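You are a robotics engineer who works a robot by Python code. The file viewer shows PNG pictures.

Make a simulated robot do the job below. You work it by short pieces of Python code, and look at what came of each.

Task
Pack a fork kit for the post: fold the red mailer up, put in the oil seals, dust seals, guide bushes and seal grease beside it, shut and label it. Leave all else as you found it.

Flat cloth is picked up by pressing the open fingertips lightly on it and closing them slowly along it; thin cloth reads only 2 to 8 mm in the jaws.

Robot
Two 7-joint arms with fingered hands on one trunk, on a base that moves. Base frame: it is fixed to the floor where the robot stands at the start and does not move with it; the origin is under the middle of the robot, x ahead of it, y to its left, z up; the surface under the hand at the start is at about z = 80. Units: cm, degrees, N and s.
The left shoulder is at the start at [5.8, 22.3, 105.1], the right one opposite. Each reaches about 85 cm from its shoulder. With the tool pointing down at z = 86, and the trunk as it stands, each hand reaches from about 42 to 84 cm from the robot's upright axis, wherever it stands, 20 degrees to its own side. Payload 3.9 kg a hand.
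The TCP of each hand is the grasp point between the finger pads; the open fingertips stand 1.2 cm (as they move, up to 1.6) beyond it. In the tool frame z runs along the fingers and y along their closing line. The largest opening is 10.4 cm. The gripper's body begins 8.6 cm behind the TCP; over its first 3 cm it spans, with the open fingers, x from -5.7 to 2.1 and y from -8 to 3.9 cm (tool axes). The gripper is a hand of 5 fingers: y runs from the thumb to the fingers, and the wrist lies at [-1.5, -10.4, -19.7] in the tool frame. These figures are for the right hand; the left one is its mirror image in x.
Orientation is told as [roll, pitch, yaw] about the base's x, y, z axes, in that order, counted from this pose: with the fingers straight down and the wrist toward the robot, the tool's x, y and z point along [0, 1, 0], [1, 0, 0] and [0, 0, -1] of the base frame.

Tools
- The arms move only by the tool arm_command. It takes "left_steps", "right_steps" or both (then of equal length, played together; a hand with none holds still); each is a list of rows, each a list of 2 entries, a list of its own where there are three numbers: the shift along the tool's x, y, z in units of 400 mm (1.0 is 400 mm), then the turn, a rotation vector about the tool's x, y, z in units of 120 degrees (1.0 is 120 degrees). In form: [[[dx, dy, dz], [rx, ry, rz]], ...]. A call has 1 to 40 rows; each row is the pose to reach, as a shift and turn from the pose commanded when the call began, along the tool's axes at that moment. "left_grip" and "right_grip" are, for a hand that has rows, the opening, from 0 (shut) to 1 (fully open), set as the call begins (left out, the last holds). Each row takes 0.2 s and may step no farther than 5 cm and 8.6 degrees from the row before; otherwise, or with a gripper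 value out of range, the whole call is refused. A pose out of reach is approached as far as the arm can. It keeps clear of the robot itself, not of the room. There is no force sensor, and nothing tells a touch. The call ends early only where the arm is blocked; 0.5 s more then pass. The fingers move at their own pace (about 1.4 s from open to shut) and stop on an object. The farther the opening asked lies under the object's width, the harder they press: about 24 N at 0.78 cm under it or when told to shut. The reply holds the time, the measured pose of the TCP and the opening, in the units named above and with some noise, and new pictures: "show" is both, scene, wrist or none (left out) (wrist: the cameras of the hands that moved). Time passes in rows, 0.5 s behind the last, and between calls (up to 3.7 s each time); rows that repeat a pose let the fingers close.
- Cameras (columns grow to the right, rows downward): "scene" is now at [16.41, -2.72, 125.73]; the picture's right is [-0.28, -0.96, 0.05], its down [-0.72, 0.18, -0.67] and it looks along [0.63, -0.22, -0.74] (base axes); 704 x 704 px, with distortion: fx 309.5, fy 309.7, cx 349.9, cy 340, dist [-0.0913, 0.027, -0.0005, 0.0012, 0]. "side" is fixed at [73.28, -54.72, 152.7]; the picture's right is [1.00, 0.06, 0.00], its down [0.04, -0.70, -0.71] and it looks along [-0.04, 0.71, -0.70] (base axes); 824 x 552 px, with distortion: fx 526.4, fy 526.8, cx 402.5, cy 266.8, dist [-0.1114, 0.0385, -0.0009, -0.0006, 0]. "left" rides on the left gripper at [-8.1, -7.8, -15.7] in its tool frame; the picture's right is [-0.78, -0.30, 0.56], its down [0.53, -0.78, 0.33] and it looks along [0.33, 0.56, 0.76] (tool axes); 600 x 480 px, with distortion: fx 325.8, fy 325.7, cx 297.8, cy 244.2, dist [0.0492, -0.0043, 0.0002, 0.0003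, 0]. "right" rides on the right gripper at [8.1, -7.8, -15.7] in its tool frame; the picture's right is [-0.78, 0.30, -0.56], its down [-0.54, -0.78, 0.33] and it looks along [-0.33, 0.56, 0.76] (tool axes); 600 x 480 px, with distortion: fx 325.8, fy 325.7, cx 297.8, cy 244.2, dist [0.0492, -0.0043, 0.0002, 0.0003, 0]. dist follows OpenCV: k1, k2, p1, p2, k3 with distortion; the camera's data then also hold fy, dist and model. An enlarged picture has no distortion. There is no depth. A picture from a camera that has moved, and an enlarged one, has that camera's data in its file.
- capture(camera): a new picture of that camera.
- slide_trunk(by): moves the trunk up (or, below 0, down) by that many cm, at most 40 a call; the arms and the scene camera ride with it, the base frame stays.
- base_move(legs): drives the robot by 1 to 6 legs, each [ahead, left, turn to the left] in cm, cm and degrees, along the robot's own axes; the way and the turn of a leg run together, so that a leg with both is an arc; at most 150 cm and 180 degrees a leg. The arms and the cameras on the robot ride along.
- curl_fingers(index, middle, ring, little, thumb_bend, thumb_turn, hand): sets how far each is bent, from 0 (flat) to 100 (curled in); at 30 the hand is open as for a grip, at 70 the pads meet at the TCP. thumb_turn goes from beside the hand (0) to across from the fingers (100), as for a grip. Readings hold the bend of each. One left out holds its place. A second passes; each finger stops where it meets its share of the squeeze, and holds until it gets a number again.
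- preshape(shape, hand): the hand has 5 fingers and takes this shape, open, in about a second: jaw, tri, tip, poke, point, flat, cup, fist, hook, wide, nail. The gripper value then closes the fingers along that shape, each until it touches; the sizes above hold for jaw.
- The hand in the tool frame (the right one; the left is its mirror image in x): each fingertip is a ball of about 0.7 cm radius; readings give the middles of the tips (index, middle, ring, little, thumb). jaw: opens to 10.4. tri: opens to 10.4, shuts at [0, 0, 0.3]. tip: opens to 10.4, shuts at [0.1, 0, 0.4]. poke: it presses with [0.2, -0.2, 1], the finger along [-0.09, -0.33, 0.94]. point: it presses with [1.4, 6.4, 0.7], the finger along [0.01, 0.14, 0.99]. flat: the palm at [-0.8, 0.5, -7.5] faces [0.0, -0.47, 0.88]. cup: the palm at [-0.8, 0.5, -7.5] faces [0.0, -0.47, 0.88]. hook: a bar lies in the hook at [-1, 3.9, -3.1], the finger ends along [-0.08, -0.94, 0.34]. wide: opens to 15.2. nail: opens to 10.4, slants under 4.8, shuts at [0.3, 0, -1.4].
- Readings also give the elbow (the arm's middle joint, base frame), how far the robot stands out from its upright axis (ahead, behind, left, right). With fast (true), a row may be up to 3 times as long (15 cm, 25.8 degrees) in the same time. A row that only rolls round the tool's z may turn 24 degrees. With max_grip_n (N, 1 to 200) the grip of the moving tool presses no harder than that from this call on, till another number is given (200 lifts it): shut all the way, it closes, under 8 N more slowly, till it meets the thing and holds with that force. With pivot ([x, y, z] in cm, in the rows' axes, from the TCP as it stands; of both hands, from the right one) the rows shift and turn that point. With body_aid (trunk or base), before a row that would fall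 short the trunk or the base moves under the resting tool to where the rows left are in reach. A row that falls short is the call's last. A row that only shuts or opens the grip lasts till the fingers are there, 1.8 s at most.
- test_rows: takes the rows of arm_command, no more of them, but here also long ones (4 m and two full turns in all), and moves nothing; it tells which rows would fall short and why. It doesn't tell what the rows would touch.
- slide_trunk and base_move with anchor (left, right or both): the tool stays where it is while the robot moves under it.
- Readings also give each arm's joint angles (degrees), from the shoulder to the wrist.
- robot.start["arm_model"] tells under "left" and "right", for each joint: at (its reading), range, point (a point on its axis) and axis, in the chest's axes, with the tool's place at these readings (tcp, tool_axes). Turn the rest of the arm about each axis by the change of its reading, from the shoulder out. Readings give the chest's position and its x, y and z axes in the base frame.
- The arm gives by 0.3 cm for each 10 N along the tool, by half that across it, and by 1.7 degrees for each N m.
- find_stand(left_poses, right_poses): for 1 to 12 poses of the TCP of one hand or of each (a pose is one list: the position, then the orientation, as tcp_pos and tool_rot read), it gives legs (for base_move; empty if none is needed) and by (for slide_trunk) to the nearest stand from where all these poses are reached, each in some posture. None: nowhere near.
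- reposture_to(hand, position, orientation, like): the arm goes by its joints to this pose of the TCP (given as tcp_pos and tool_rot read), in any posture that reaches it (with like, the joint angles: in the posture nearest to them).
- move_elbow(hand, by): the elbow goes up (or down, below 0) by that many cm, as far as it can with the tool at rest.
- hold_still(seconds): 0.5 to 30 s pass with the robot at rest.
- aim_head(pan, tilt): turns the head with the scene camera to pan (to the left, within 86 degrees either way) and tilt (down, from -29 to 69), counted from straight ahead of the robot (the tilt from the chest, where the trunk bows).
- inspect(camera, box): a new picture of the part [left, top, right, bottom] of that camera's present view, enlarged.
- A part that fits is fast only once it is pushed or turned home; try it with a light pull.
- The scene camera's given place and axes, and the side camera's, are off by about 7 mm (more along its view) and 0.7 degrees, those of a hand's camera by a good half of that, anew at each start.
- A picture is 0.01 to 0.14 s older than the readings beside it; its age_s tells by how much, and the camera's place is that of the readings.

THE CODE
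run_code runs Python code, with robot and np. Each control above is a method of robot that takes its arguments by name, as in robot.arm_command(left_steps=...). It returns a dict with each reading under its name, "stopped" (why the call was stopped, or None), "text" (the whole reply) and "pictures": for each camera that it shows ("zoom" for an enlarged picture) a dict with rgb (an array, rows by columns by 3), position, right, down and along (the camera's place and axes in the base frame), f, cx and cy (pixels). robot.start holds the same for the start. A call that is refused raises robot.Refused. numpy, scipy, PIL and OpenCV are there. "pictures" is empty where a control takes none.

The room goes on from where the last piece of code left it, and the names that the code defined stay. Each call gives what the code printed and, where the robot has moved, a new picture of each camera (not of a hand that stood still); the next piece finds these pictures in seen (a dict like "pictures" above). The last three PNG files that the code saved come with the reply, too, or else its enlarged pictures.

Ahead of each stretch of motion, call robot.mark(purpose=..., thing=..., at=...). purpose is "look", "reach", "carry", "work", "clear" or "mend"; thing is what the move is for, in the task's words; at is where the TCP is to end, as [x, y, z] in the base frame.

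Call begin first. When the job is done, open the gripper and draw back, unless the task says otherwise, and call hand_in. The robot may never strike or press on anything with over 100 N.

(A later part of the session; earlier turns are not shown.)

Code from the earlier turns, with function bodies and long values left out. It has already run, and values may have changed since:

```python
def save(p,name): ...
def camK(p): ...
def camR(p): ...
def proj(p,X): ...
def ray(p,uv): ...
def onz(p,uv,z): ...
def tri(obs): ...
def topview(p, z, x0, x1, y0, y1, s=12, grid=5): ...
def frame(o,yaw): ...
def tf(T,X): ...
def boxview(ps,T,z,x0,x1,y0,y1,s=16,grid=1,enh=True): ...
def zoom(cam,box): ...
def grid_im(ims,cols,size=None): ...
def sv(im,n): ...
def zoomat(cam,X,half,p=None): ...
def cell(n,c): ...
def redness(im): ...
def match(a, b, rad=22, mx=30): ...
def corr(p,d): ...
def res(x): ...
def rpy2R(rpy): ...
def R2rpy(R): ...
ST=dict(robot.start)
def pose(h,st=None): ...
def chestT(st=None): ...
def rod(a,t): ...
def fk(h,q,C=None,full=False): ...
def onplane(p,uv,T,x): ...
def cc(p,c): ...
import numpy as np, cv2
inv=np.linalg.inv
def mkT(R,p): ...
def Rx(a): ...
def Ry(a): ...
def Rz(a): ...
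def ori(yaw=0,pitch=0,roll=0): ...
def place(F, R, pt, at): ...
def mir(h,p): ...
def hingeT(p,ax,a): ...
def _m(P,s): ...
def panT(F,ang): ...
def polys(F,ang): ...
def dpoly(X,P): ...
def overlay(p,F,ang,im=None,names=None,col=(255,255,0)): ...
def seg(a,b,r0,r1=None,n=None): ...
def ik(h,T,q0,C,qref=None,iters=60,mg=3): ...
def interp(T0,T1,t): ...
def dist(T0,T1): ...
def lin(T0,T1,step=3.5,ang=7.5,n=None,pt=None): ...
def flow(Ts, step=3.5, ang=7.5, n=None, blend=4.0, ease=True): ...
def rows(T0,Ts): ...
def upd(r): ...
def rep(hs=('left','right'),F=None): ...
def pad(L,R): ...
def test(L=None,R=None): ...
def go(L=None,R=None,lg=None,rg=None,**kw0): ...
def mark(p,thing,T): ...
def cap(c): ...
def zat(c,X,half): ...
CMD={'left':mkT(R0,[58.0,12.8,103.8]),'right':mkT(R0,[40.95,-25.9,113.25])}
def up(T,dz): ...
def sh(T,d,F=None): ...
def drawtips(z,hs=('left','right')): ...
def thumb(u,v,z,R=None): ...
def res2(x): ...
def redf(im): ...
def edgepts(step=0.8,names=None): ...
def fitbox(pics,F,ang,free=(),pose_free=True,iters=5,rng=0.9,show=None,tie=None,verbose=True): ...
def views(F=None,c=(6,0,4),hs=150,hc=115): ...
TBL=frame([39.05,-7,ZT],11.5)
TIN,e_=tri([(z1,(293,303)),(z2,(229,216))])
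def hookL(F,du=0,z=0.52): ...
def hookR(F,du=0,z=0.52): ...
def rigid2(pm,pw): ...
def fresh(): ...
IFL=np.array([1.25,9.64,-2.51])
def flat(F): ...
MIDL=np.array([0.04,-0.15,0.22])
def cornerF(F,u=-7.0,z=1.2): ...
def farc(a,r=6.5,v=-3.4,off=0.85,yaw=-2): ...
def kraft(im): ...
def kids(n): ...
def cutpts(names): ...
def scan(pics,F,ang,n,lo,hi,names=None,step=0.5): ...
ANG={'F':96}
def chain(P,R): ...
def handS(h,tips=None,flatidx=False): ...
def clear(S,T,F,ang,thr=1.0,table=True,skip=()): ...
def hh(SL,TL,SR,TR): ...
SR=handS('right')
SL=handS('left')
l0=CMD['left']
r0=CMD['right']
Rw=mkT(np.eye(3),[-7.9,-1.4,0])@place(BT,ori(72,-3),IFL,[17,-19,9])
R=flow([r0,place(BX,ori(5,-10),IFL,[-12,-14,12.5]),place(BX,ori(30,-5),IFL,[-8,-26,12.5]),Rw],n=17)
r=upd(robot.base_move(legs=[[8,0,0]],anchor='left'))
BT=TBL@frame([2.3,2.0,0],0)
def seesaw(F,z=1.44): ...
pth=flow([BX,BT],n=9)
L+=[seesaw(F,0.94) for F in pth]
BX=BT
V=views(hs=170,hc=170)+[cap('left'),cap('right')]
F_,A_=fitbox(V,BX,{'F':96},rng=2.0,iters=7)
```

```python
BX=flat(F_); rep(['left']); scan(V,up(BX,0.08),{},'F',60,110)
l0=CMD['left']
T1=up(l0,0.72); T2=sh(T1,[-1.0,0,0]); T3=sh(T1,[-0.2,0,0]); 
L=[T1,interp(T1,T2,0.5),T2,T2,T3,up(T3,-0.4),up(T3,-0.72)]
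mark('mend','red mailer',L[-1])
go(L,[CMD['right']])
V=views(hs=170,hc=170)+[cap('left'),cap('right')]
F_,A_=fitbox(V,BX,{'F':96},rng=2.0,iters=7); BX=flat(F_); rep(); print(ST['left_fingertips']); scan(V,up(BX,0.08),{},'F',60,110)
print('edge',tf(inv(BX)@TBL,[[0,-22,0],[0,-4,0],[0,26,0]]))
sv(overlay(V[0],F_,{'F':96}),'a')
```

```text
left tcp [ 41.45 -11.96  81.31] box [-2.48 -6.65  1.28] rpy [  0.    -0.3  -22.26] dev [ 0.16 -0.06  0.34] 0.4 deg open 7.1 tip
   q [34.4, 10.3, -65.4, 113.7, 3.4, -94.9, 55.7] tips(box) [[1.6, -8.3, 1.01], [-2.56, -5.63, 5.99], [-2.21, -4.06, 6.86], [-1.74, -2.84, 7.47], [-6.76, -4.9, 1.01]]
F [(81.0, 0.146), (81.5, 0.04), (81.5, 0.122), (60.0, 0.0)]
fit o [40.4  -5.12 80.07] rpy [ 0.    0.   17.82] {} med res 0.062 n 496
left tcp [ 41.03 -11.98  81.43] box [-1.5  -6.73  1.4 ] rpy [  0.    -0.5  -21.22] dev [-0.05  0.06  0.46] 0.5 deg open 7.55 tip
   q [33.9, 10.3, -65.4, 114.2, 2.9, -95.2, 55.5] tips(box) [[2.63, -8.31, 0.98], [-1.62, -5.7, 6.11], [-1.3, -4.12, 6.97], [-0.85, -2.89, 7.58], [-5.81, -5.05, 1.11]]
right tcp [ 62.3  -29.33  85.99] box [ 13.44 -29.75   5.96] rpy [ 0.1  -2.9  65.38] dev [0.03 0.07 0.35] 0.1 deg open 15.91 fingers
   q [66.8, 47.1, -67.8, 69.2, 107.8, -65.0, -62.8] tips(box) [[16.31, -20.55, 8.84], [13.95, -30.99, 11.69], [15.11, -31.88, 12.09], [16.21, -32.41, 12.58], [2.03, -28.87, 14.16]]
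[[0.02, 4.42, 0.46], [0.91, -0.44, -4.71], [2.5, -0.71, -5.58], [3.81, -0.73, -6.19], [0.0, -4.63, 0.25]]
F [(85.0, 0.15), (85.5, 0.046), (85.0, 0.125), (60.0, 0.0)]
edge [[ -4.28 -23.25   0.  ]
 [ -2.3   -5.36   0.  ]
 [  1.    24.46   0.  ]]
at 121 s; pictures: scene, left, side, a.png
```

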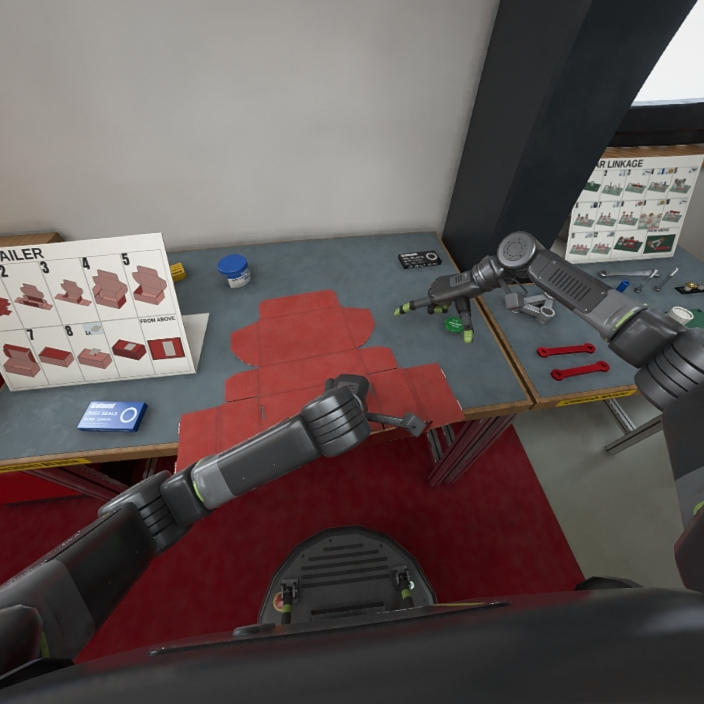

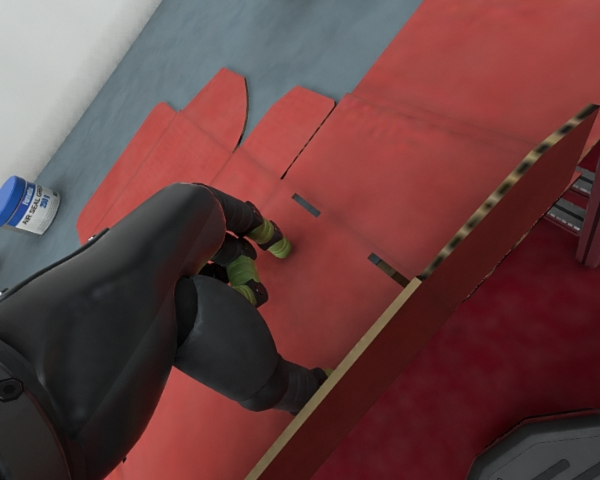

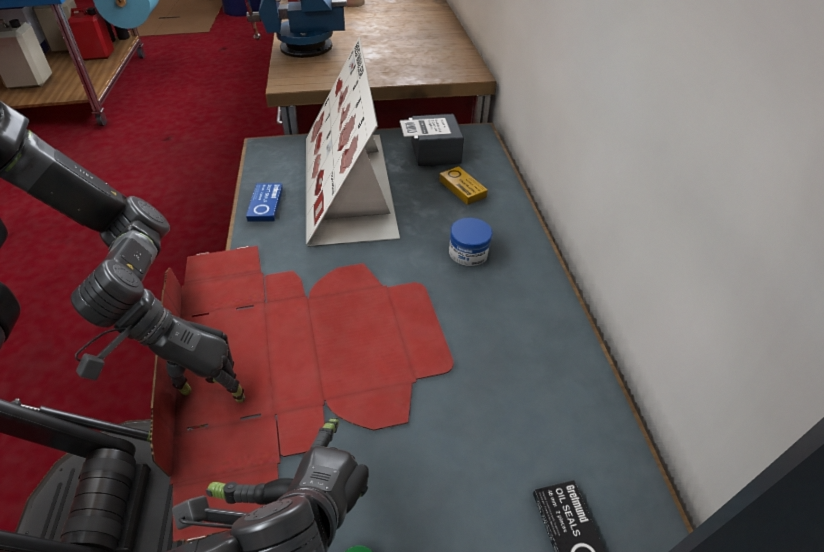

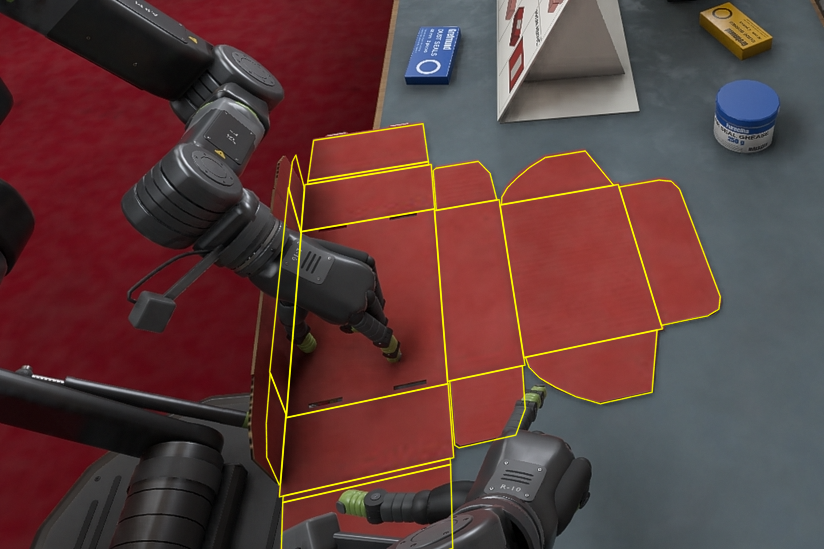

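```python
ANG={'F':85}
def tiltT(a): return TBL@hingeT([0,0,0],[0,-1,0],a)@inv(TBL)
Ft=tiltT(15)@BX
def karc(a,r=8.15,v=-10.4):
    t=np.radians(a); f=np.clip((a-25)/50,0,1); p=-4-10*f; yaw=80+12*f; el=np.radians(41+p)
    dn=np.cos(el)*np.cos(np.radians(yaw))*np.sin(t)+np.sin(el)*np.cos(t); off=0.85+2.3*max(dn,0)
    r=r-0.7*np.clip((a-70)/30,0,1)
    return place(BX,ori(yaw,p),IFL,[7.69+r*np.cos(t)+off*np.sin(t),v,0.13+r*np.sin(t)-off*np.cos(t)])
Rin=place(BX,ori(78,-3),IFL,[15.9,-10.8,1.5]); Rpre=sh(Rin,[0.3,-6,1.8])
SL=handS('left'); SR=handS('right')
for T in lin(CMD['right'],Rpre,n=3)+lin(Rpre,Rin,n=4): print(clear(SR,T,Ft,{'F':85,'K':-3,'lid':-1},0.8), round(np.min(np.linalg.norm(tf(T,np.concatenate(list(SR.values()))[:,:3])-TIN,axis=1)),1))
for a in (25,35,50,65,80,95,110,118):
    print(a,(inv(BX)@karc(a)@np.r_[IFL,1])[:3],clear(SR,karc(a),BX,{'F':85,'K':a},0.5),clear(SL,pose('left'),BX,{'F':85,'K':a},0.8,False,['base']),hh(SL,pose('left'),SR,karc(a)))
L=[tiltT(a)@CMD['left'] for a in (2,6,10,13,15)]
test(L,[Rpre,Rin]+[karc(a) for a in (25,50,80,118)]);
```

```text
{} 8.8
{} 8.6
{} 9.1
{'f0:eKR': 0.6} 10.4
{'f0:eKR': 0.1} 11.7
{'f0:eKR': -0.2, 'f0:wR': 0.6} 13.1
{'f0:eKR': -0.5, 'f0:wR': 0.2, 'f0:table': 0.7, 'f1:table': 0.7} 14.2
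25 [ 16.02 -10.4    1.54] {'f0:K': 0.2, 'f0:eKR': 0.1, 'f0:wR': -0.8, 'f2:wR': 0.2, 'palm:wR': 0.1} {} 11.6
35 [ 15.56 -10.4    3.11] {'f0:K': 0.4, 'f0:eKR': 0.5, 'f0:wR': -1.0, 'f1:wR': 0.1, 'f2:wR': -0.2, 'palm:wR': -0.4} {} 11.8
50 [ 14.26 -10.4    5.26] {'f0:K': 0.5, 'f0:lid': 0.5, 'f0:wR': -1.1, 'f1:wR': -0.5, 'palm:wR': -0.3} {} 10.7
65 [ 12.34 -10.4    6.95] {'f0:K': 0.5, 'f0:lid': 0.3, 'f0:wR': -0.9, 'palm:wR': 0.2} {} 9.1
80 [ 10.01 -10.4    7.76] {'f0:K': 0.1, 'f0:lid': 0.1, 'f0:eKR': 0.4, 'f0:wR': -0.4} {} 6.9
95 [  7.88 -10.4    7.74] {'f0:K': 0.0, 'f0:lid': 0.0, 'f0:eKR': 0.2, 'f0:wR': -0.0} {} 4.8
110 [  5.94 -10.4    7.42] {'f0:K': 0.0, 'f0:lid': 0.1, 'f0:eKR': 0.2, 'f0:wR': 0.1} {'palm:lid': 0.1} 2.9
118 [  4.94 -10.4    7.11] {'f0:K': -0.0, 'f0:lid': 0.1, 'f0:eKR': 0.3, 'f0:wR': 0.2} {'f0:lid': 0.3, 'f1:lid': -0.6, 'f2:lid': -0.5, 'f3:lid': -0.5, 'palm:lid': -1.5} 2.0
every row is in reach
left fingertips at the last pose, as now bent (base frame): [[45.1, -12.3, 82.0], [39.2, -11.3, 85.7], [38.8, -9.7, 86.6], [38.6, -8.6, 87.3], [36.4, -11.7, 79.8]]
right fingertips at the last pose, as now bent (base frame): [[48.3, -13.3, 87.4], [54.1, -22.8, 88.2], [55.5, -22.6, 88.6], [56.7, -22.3, 89.0], [44.1, -30.0, 90.0]]
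at 121 s; pictures: scene, side
```

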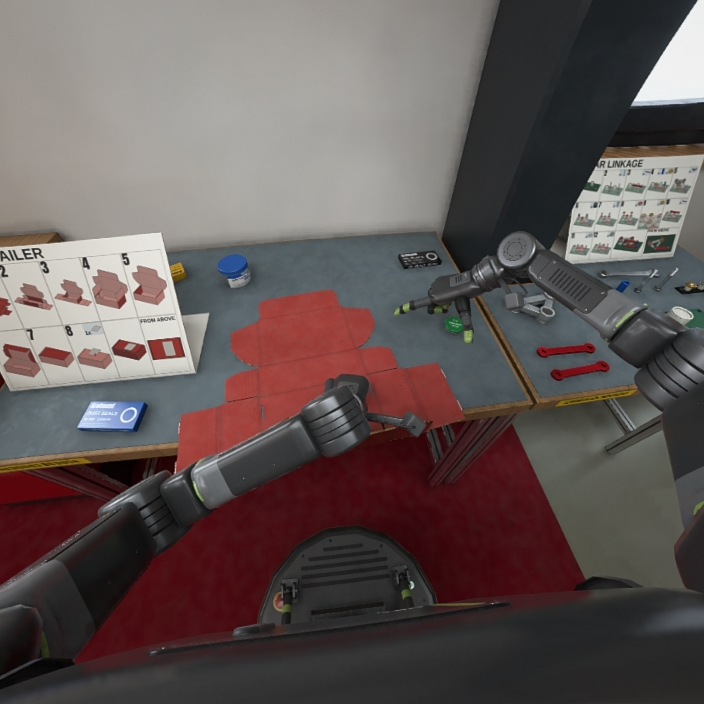

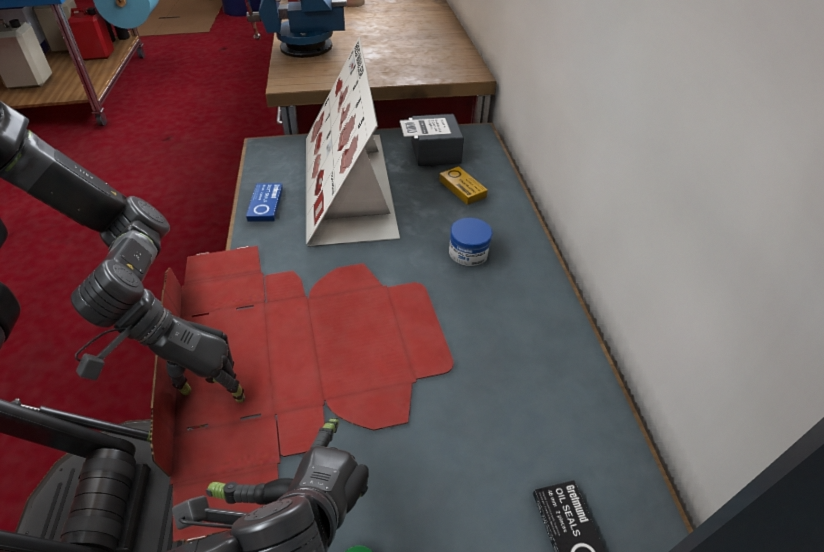

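```python
def kpose(a,yaw,p,r,v,off,F=None):
    t=np.radians(a)
    return place(BX if F is None else F,ori(yaw,p),IFL,[7.69+r*np.cos(t)+off*np.sin(t),v,0.13+r*np.sin(t)-off*np.cos(t)])
ALL=np.concatenate([SR[k] for k in('f0','f1','f2','f3','palm','thumb')])
def kfit(a,yaw,p,v):
    PL=polys(BX,{'K':a}); best=None
    for r in np.arange(5.6,9.1,0.2):
        for off in np.arange(0.8,4.5,0.1):
            X=tf(kpose(a,yaw,p,r,v,off),ALL[:,:3]); d={n:(dpoly(X,PL[n])-ALL[:,3]-0.11).min() for n in('K','lid','eKR','wR')}
            if min(d.values())>-0.05:
                if best is None or off<best[1]-0.05 or (abs(off-best[1])<0.05 and r<7.3): best=(round(r,1),round(off,1),{k:round(float(x),1) for k,x in d.items()})
                break
    return best
KS=[(22,78,-3),(35,82,-12),(48,86,-24),(60,90,-28),(75,95,-26),(90,97,-20),(105,95,-14),(118,90,-12)]
for a,yaw,p in KS:
    for v in (-10.5,-11.2):
        b=kfit(a,yaw,p,v)
        if b:
            T=kpose(a,yaw,p,b[0],v,b[1]); print(a,v,b,(inv(BX)@T@np.r_[IFL,1])[:3],clear(SR,T,BX,{'K':a},0.5,True,('K','lid','eKR','wR')))
        else: print(a,v,None)
```

```text
22 -10.5 (np.float64(8.0), np.float64(3.6), {'K': 1.0, 'lid': 1.6, 'eKR': -0.0, 'wR': -0.0}) [ 16.46 -10.5   -0.21] {'f0:table': -1.0, 'f1:table': -1.0, 'f2:table': -0.7, 'f3:table': 0.2}
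22 -11.2 (np.float64(8.0), np.float64(3.1), {'K': 1.1, 'lid': 1.7, 'eKR': -0.0, 'wR': 0.1}) [ 16.27 -11.2    0.25] {'f0:table': -0.6, 'f1:table': -0.6, 'f2:table': -0.3}
35 -10.5 (np.float64(7.6), np.float64(2.5), {'K': 0.6, 'lid': 1.1, 'eKR': 0.0, 'wR': -0.0}) [ 15.35 -10.5    2.44] {'f1:table': 0.4}
35 -11.2 (np.float64(7.8), np.float64(2.1), {'K': 0.7, 'lid': 1.2, 'eKR': 0.1, 'wR': -0.0}) [ 15.28 -11.2    2.88] {}
48 -10.5 (np.float64(7.6), np.float64(1.5), {'K': 0.2, 'lid': 0.5, 'eKR': -0.0, 'wR': 0.0}) [ 13.89 -10.5    4.77] {}
48 -11.2 (np.float64(7.8), np.float64(1.3), {'K': 0.3, 'lid': 0.6, 'eKR': 0.1, 'wR': -0.0}) [ 13.88 -11.2    5.06] {}
60 -10.5 (np.float64(7.6), np.float64(1.1), {'K': 0.0, 'lid': 0.2, 'eKR': 0.0, 'wR': -0.0}) [ 12.44 -10.5    6.16] {}
60 -11.2 (np.float64(7.6), np.float64(1.0), {'K': 0.1, 'lid': 0.3, 'eKR': -0.0, 'wR': 0.0}) [ 12.36 -11.2    6.21] {}
75 -10.5 (np.float64(7.2), np.float64(0.9), {'K': -0.0, 'lid': 0.2, 'eKR': -0.0, 'wR': 0.1}) [ 10.42 -10.5    6.85] {}
75 -11.2 (np.float64(7.6), np.float64(0.8), {'K': -0.0, 'lid': 0.1, 'eKR': -0.0, 'wR': -0.0}) [ 10.43 -11.2    7.26] {}
90 -10.5 (np.float64(7.2), np.float64(0.8), {'K': -0.0, 'lid': 0.1, 'eKR': 0.0, 'wR': 0.1}) [  8.49 -10.5    7.33] {}
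90 -11.2 (np.float64(7.2), np.float64(0.8), {'K': -0.0, 'lid': 0.2, 'eKR': -0.0, 'wR': 0.2}) [  8.49 -11.2    7.33] {}
105 -10.5 (np.float64(7.2), np.float64(0.8), {'K': -0.0, 'lid': 0.1, 'eKR': 0.1, 'wR': 0.2}) [  6.6  -10.5    7.29] {}
105 -11.2 (np.float64(7.2), np.float64(0.8), {'K': -0.0, 'lid': 0.2, 'eKR': 0.0, 'wR': 0.2}) [  6.6  -11.2    7.29] {}
118 -10.5 (np.float64(7.2), np.float64(0.9), {'K': 0.0, 'lid': 0.2, 'eKR': 0.2, 'wR': 0.3}) [  5.1  -10.5    6.91] {}
118 -11.2 (np.float64(7.2), np.float64(0.9), {'K': 0.0, 'lid': 0.3, 'eKR': 0.1, 'wR': 0.3}) [  5.1  -11.2    6.91] {}
at 121 s; pictures: none, as the robot has not moved
```

```python
CMD['right']=mkT(CMD['right'][:3,:3],pose('right')[:3,3])
LH=CMD['left'].copy()
L=[tiltT(a)@LH for a in (1.5,4.5,8,11.5,14,15)]
Rpre=place(BX,ori(78,-3),IFL,[15.6,-19.5,4.5])
R=flow([CMD['right'],Rpre],n=6)
mark('work','red mailer back wall',Rpre)
go(L,R); rep()
V=views(hs=170,hc=170)+[cap('left'),cap('right')]
Ft,At=fitbox(V,tiltT(14)@BX,{'F':85,'K':-3},free=['K','lid'],rng=1.8,iters=7,tilt=True)
sv(overlay(V[0],Ft,At),'a'); sv(overlay(V[3],Ft,At,drawtips(V[3])),'b')
```

```text
left tcp [ 40.67 -12.    81.58] box [-1.85 -6.64  1.55] rpy [  3.8  -14.2  -21.72] dev [-0.12  0.12  0.38] 0.3 deg open 7.46 tip
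   q [31.2, 12.7, -74.0, 117.8, -15.4, -91.4, 60.1] tips(box) [[2.35, -8.27, 2.31], [-3.11, -5.49, 6.06], [-3.01, -3.89, 6.93], [-2.71, -2.64, 7.6], [-5.95, -4.98, 0.17]]
right tcp [ 63.33 -28.15  81.5 ] box [ 14.78 -28.94   1.47] rpy [ 0.   -2.9  77.88] dev [-0.06  0.1  -0.02] 0.2 deg open 15.93 fingers
   q [66.0, 36.7, -67.0, 51.1, 109.7, -73.5, -83.0] tips(box) [[15.59, -19.33, 4.35], [15.54, -30.04, 7.2], [16.86, -30.66, 7.61], [18.05, -30.94, 8.09], [3.44, -30.55, 9.65]]
fit o [40.3  -5.15 80.69] rpy [ -1.35 -14.5   18.04] {'K': (-2.0, 0), 'lid': (-0.4, 3)} med res 0.045 n 440
at 123 s; pictures: scene, right, left, side, a.png, b.png
```

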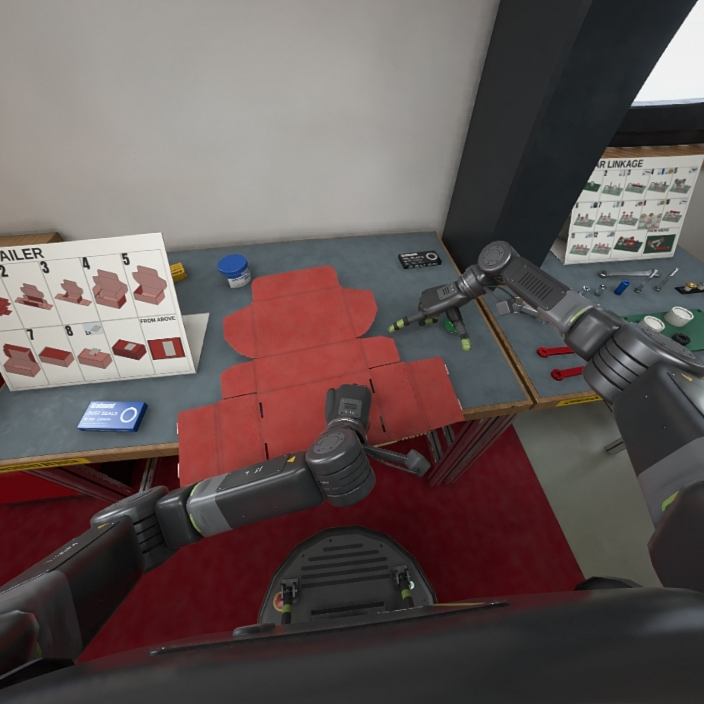

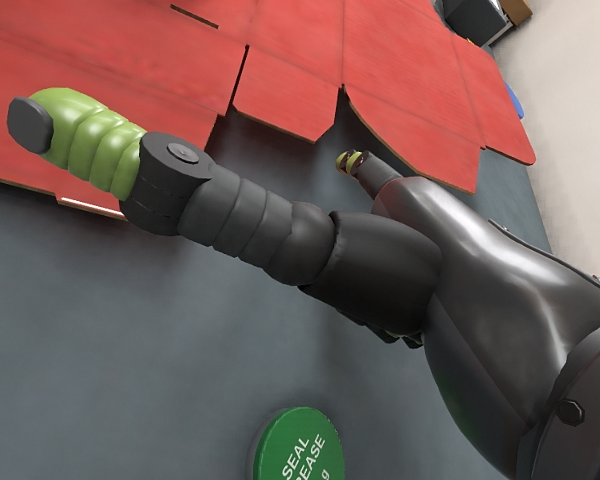

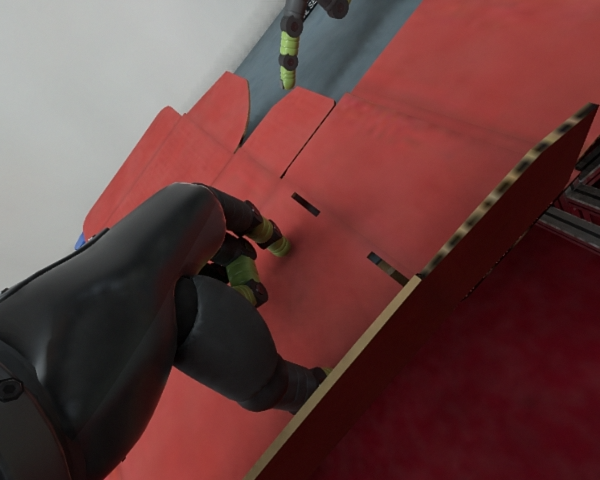

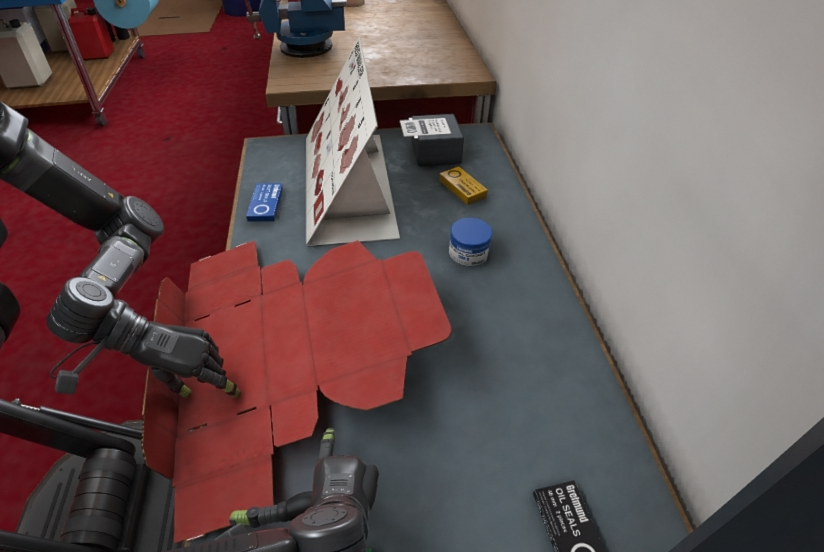

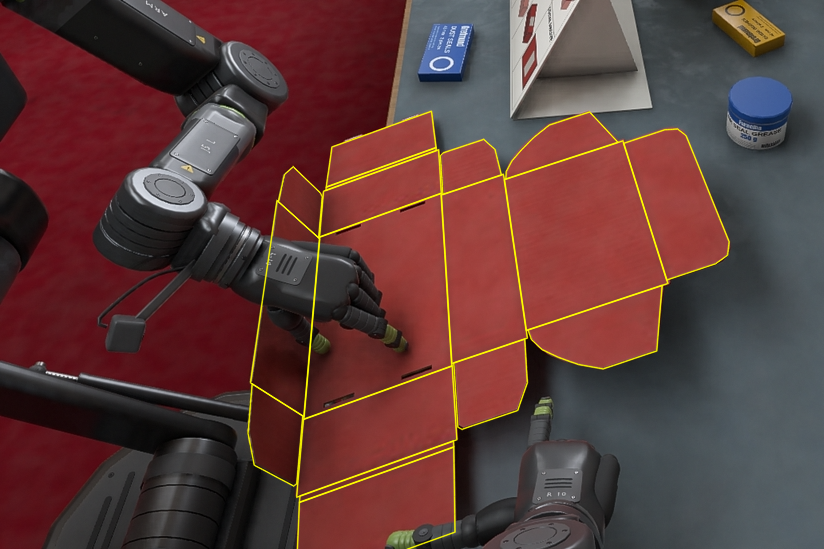

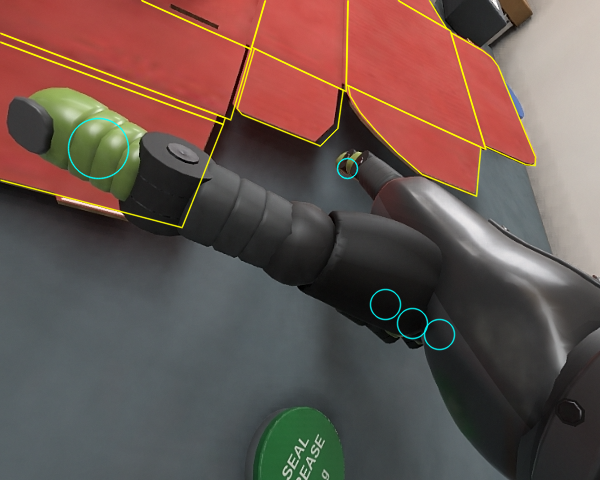

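```python
for du in (15.6,16.0,16.4,16.8):
    print(du,clear(SR,place(BX,ori(78,-3),IFL,[du,-11.0,1.6]),Ft,At,0.9))
def kp(u,v,z,yaw,p): return place(BX,ori(yaw,p),IFL,[u,v,z])
Rin=kp(16.3,-11.0,1.6,78,-3)
R=flow([CMD['right'],kp(16.0,-15.5,2.0,78,-3),Rin],n=6,blend=2)
mark('reach','red mailer back wall',Rin)
go([CMD['left']],R)
LH2=up(LH,-0.2)@hingeT([0,-4.5,0.3],[1,0,0],0)
LH2=LH2@mkT(Rx(1.2),[0,0,0])
print((inv(BX)@LH)[:3,3],R2rpy((inv(BX)@LH)[:3,:3]),R2rpy((inv(BX)@LH2)[:3,:3]))
```

```text
15.6 {'f0:eKR': -0.7, 'f0:wR': 0.5, 'f0:table': 0.8, 'f1:table': 0.8}
16.0 {'f0:eKR': -0.4, 'f0:wR': 0.3, 'f0:table': 0.8, 'f1:table': 0.8}
16.4 {'f0:eKR': 0.0, 'f0:wR': 0.1, 'f0:table': 0.8, 'f1:table': 0.8}
16.8 {'f0:eKR': 0.4, 'f0:wR': -0.1, 'f0:table': 0.8, 'f1:table': 0.8, 'f2:wR': 0.8, 'palm:wR': 0.8}
[-1.45 -6.78  0.94] [  0.     0.   -21.32] [ -0.     1.2  -21.32]
at 125 s; pictures: scene, right, left, side
```

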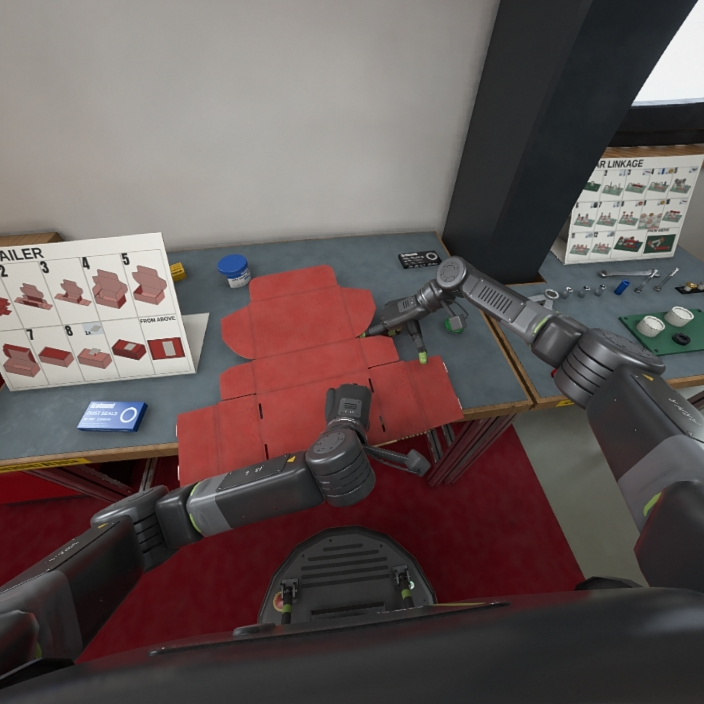

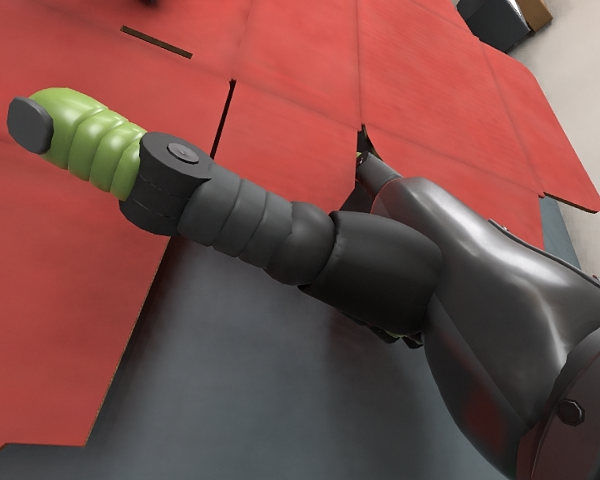

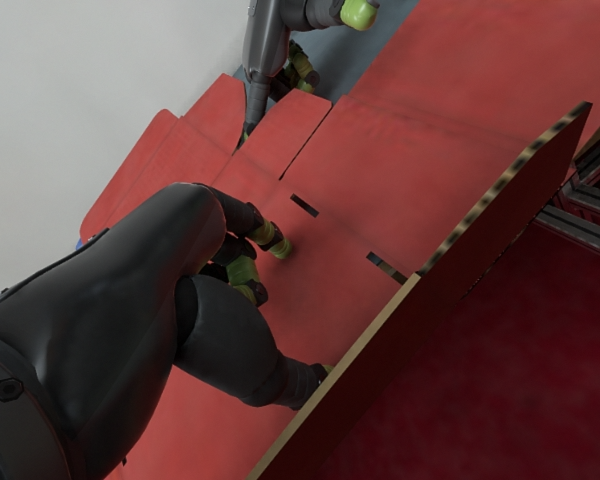

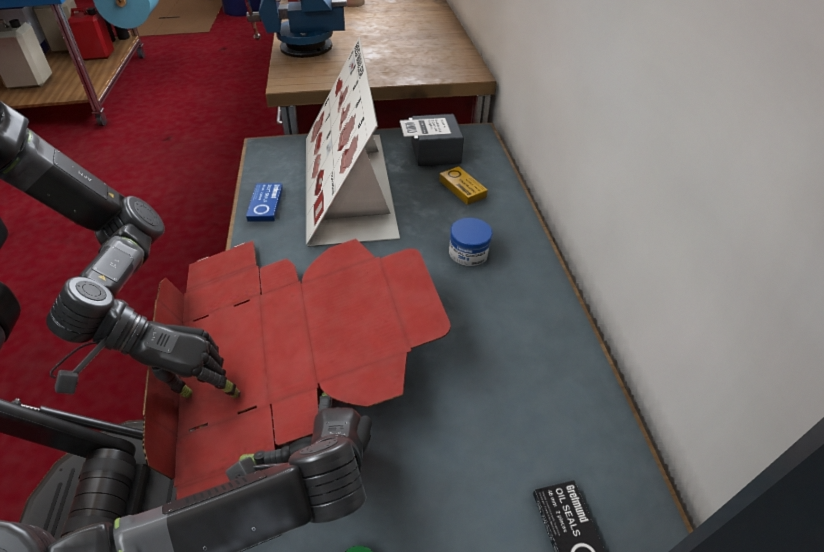

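```python
LH2=up(LH,-0.3)@mkT(Rx(-0.7),[0,0,0])
L=[tiltT(a)@interp(LH,LH2,t) for a,t in ((13,0.1),(10,0.3),(6.5,0.6),(3,0.9),(0,1))]
R=[Rin]*3+flow([Rin,kp(15.3,-10.9,2.7,82,-12),kp(13.9,-10.7,4.9,86,-24),kp(12.4,-10.5,6.15,89,-27)],n=8,blend=1)
mark('work','red mailer back wall',R[-1])
go(L,R); rep(); print(ST['left_fingertips'],ST['right_fingertips'][0])
V=views(hs=190,hc=190,c=(6,0,8))+[cap('left'),cap('right')]
F_,A_=fitbox(V,BX,{'F':85,'K':55},free=['K','lid','wR','wL'],rng=2.5,iters=8,tilt=True)
sv(overlay(V[0],F_,A_),'a'); sv(overlay(V[1],F_,A_),'b')
```

```text
left tcp [ 41.17 -12.07  81.47] box [-1.39 -6.86  1.44] rpy [ -0.    -1.9  -20.82] dev [ 0.06 -0.07  0.8 ] 1.3 deg open 7.63 tip
   q [33.6, 10.7, -66.1, 114.8, 1.3, -94.6, 56.3] tips(box) [[2.8, -8.47, 1.21], [-1.63, -5.79, 6.13], [-1.34, -4.2, 6.99], [-0.91, -2.96, 7.6], [-5.6, -5.21, 0.97]]
right tcp [ 58.98 -18.05  79.64] box [ 13.73 -18.    -0.39] rpy [  0.4  -27.1   88.28] dev [ 0.21 -0.03  0.07] 0.7 deg open 15.83 fingers
   q [58.2, 24.5, -56.9, 37.7, 123.0, -82.2, -101.8] tips(box) [[12.59, -10.58, 6.26], [14.65, -21.2, 4.46], [16.06, -21.71, 4.68], [17.27, -21.97, 5.11], [2.83, -24.66, 5.52]]
[[-0.02, 4.48, 0.38], [0.91, -0.44, -4.71], [2.5, -0.71, -5.58], [3.81, -0.73, -6.19], [0.04, -4.53, 0.32]] [1.38, 9.6, -2.55]
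fit o [40.41 -5.06 80.27] rpy [-0.09 -1.41 19.86] {'K': (59.9, 0), 'lid': (-1.2, 2), 'wR': (8.8, 29), 'wL': (0.7, 44)} med res 0.053 n 280
at 128 s; pictures: scene, right, left, side, a.png, b.png
```

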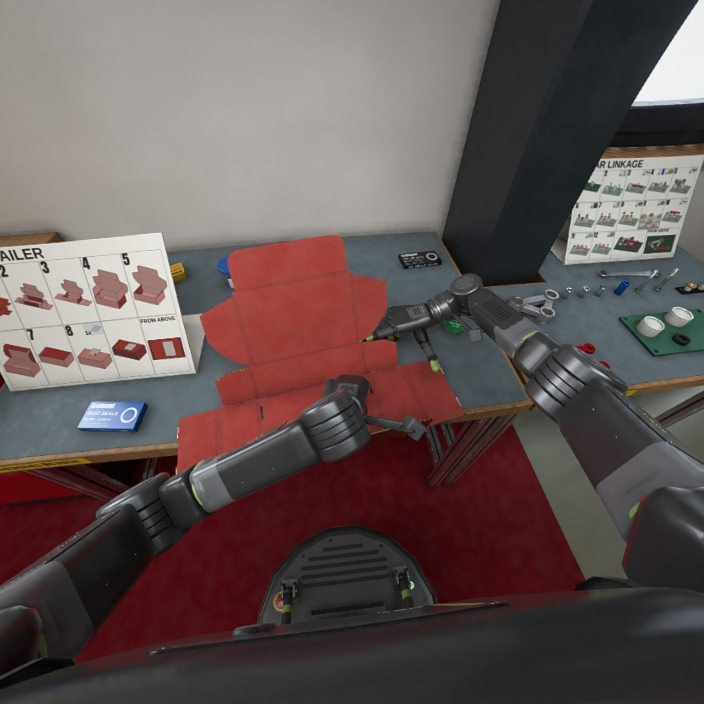

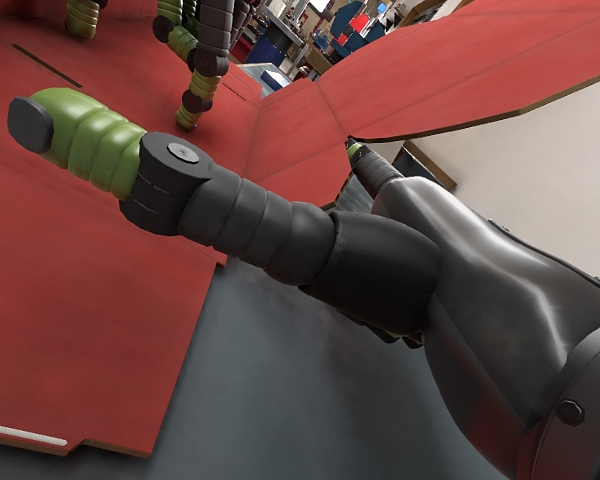

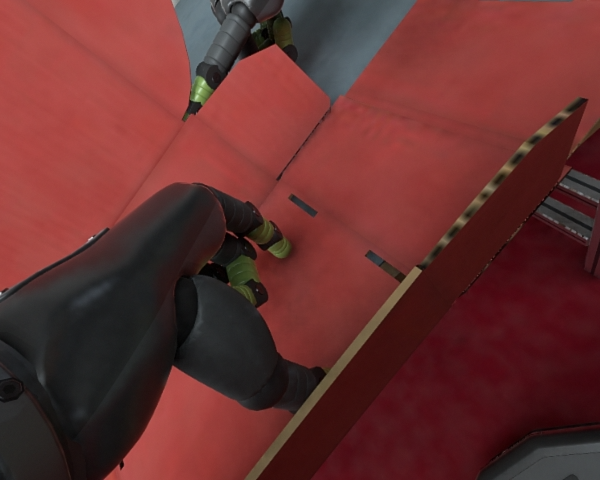

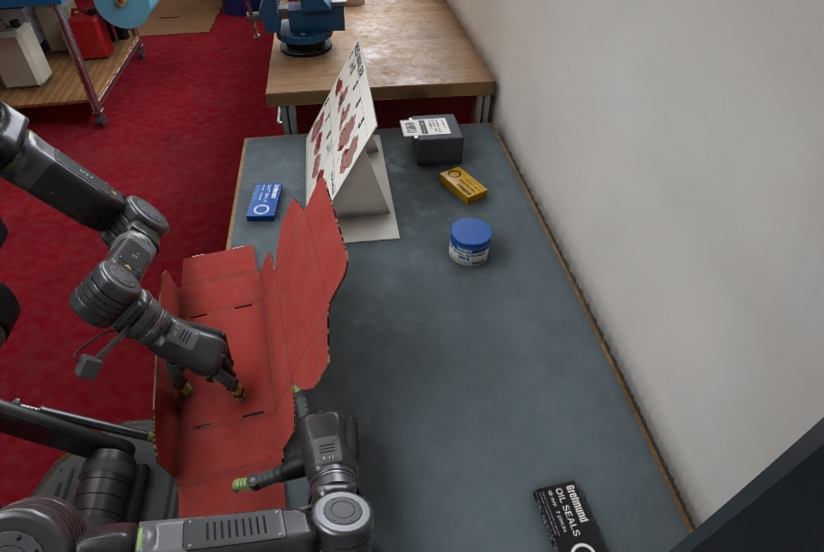

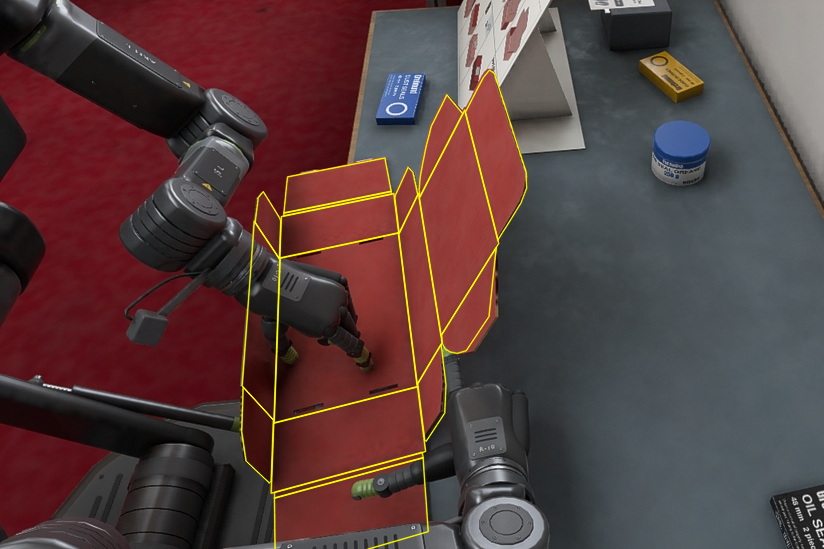

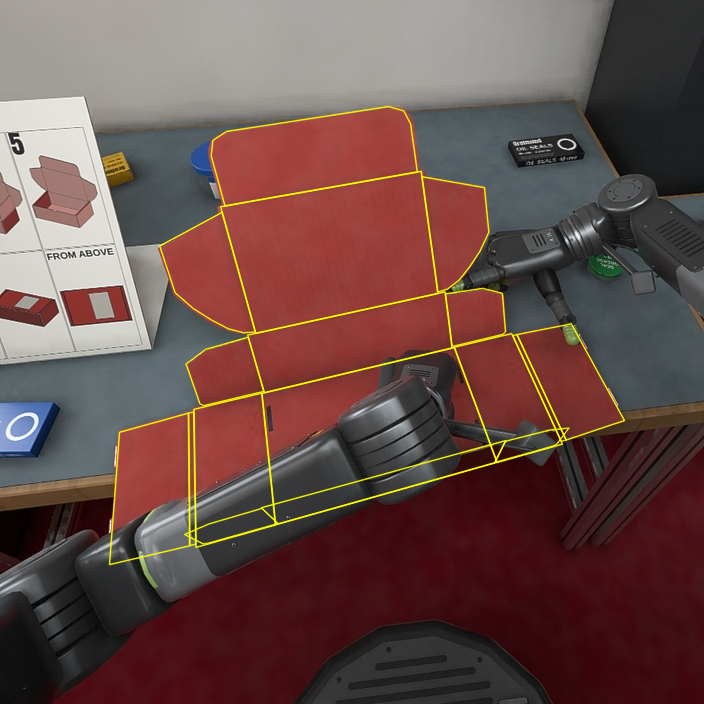

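```python
BX=flat(F_)
R=flow([CMD['right'],kp(10.4,-10.3,6.85,93,-25),kp(8.45,-10.3,7.1,96,-20),kp(6.0,-10.3,7.05,95,-14)],n=8,blend=1)
mark('work','red mailer back wall',R[-1])
go([CMD['left']],R); rep(); print(ST['left_fingertips'],ST['right_fingertips'][0])
V=views(hs=190,hc=210,c=(3,0,10))+[cap('left'),cap('right')]
F_,A_=fitbox(V,BX,{'F':85,'K':104},free=['K','lid','wR','wL'],rng=2.5,iters=8)
scan(V,F_,{**A_,'lid':0,'wR':0,'wL':0},'K',90,125)
sv(overlay(V[0],F_,A_),'a'); sv(overlay(V[1],F_,A_),'b')
```

```text
left tcp [ 40.86 -11.99  81.42] box [-1.93 -6.67  1.39] rpy [ -0.3   -1.3  -23.16] dev [-0.21  0.11  0.75] 0.7 deg open 7.87 tip
   q [33.5, 10.8, -65.9, 114.6, 2.1, -94.3, 56.1] tips(box) [[2.06, -8.48, 1.01], [-2.06, -5.6, 6.08], [-1.7, -4.02, 6.94], [-1.22, -2.8, 7.54], [-6.18, -4.92, 0.86]]
right tcp [ 54.39 -20.04  82.58] box [  8.06 -18.84   2.55] rpy [  0.3  -14.1   94.54] dev [0.06 0.06 0.27] 0.5 deg open 15.96 fingers
   q [59.9, 35.8, -64.0, 65.0, 115.7, -78.5, -88.3] tips(box) [[6.37, -10.23, 7.31], [9.22, -20.76, 7.99], [10.67, -21.05, 8.31], [11.9, -21.07, 8.78], [-2.19, -25.15, 9.86]]
[[-0.09, 4.37, 0.48], [0.91, -0.44, -4.71], [2.5, -0.71, -5.58], [3.81, -0.73, -6.19], [-0.06, -4.61, 0.43]] [1.02, 9.62, -2.49]
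fit o [40.11 -5.16 80.03] rpy [-0.   -0.   20.27] {'K': (104.0, 13), 'lid': (2.4, 0), 'wR': (2.8, 15), 'wL': (1.4, 23)} med res 0.057 n 257
K [(104.5, 0.075), (106.0, 0.073), (104.0, 0.018), (94.0, 0.051)]
at 130 s; pictures: scene, right, side, a.png, b.png
```

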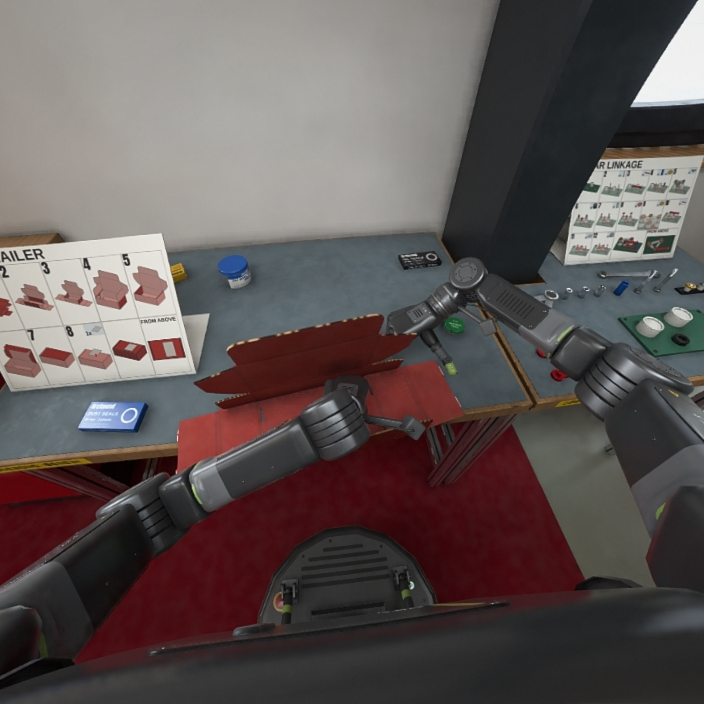

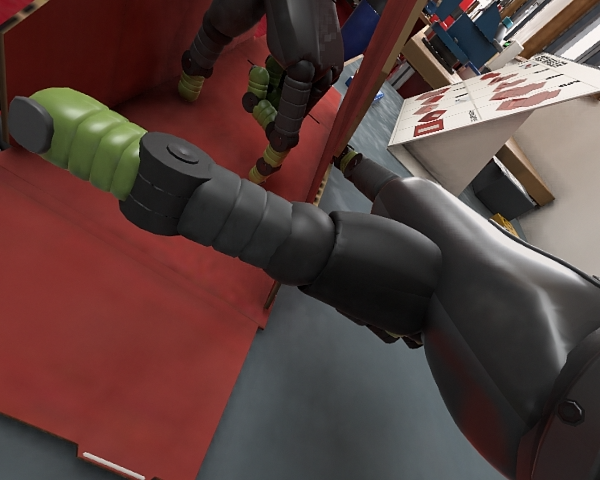

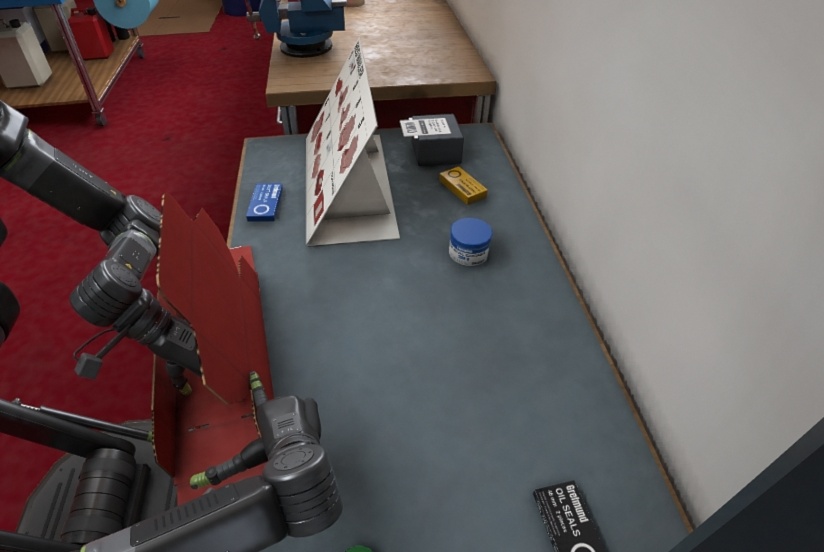

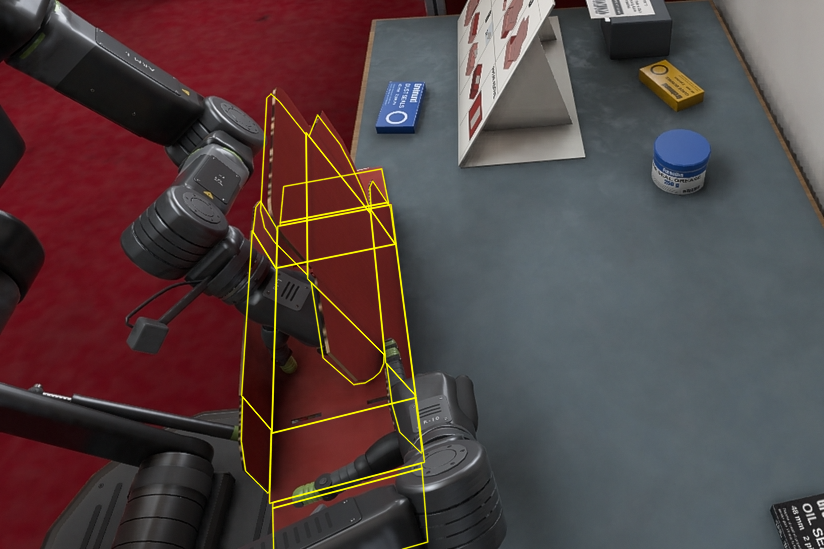

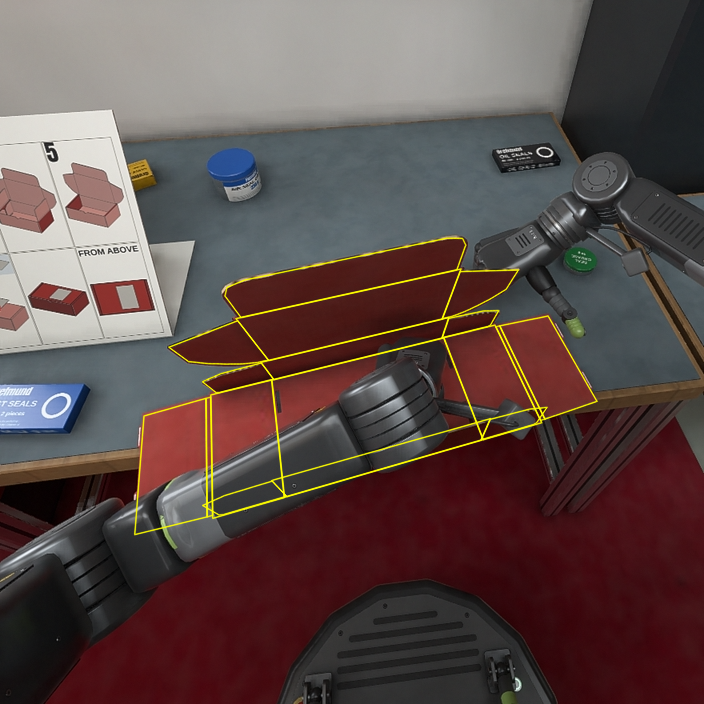

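```python
LH3=CMD['left']@hingeT([0,0,0.4],[0,1,0],12)
print(R2rpy((inv(BX)@LH3)[:3,:3]), clear(SL,LH3,flat(F_),{'K':118,'F':85},0.8,False,['base']))
R=[kp(5.4,-10.3,6.95,93,-13),kp(4.8,-10.3,6.8,92,-12),kp(4.3,-10.3,6.6,91,-12),kp(4.05,-10.3,6.5,90,-12)]
mark('work','red mailer back wall',R[-1])
go(lin(CMD['left'],LH3,n=3),R); rep()
V=views(hs=190,hc=210,c=(3,0,10))+[cap('left'),cap('right')]
F_,A_=fitbox(V,flat(F_),{'F':85,'K':116},free=['K','lid'],rng=2.0,iters=8)
scan(V,F_,{**A_,'lid':0},'K',100,130,names=['eKR','eKL']); scan(V,F_,A_,'lid',-20,20)
sv(overlay(V[0],F_,A_),'a'); sv(V[3]['rgb'],'b')
```

```text
[ 12.    -0.7  -23.36] {'f1:lid': 0.4, 'f2:lid': 0.2, 'f3:lid': 0.0, 'palm:lid': -0.9}
left tcp [ 41.03 -12.35  81.49] box [-1.89 -7.07  1.46] rpy [ 11.6   -1.7  -23.66] dev [-0.14 -0.21  0.83] 1.1 deg open 7.69 tip
   q [37.1, 5.2, -71.8, 109.8, -3.8, -103.4, 53.3] tips(box) [[2.18, -8.67, 1.25], [-2.44, -6.89, 6.24], [-2.17, -5.5, 7.41], [-1.75, -4.42, 8.27], [-6.02, -5.06, 0.97]]
right tcp [ 52.15 -21.42  82.05] box [  5.49 -19.38   2.02] rpy [  0.4  -11.9   88.84] dev [ 0.19 -0.17 -0.02] 1.2 deg open 15.97 fingers
   q [56.0, 42.7, -63.8, 77.4, 113.0, -70.7, -79.9] tips(box) [[4.35, -9.97, 7.31], [6.46, -21.19, 7.53], [7.88, -21.61, 7.87], [9.1, -21.73, 8.34], [-5.32, -24.36, 9.56]]
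fit o [40.   -5.04 80.03] rpy [ 0.   -0.   20.08] {'K': (118.2, 30), 'lid': (-0.4, 0)} med res 0.055 n 231
K [(120.0, 0.008), (117.5, 0.045), (115.5, 0.053), (120.0, 0.059)]
lid [(0.5, 0.088), (-0.5, 0.133), (11.5, 0.003), (2.5, 0.041)]
at 132 s; pictures: scene, right, left, side, a.png, b.png
```

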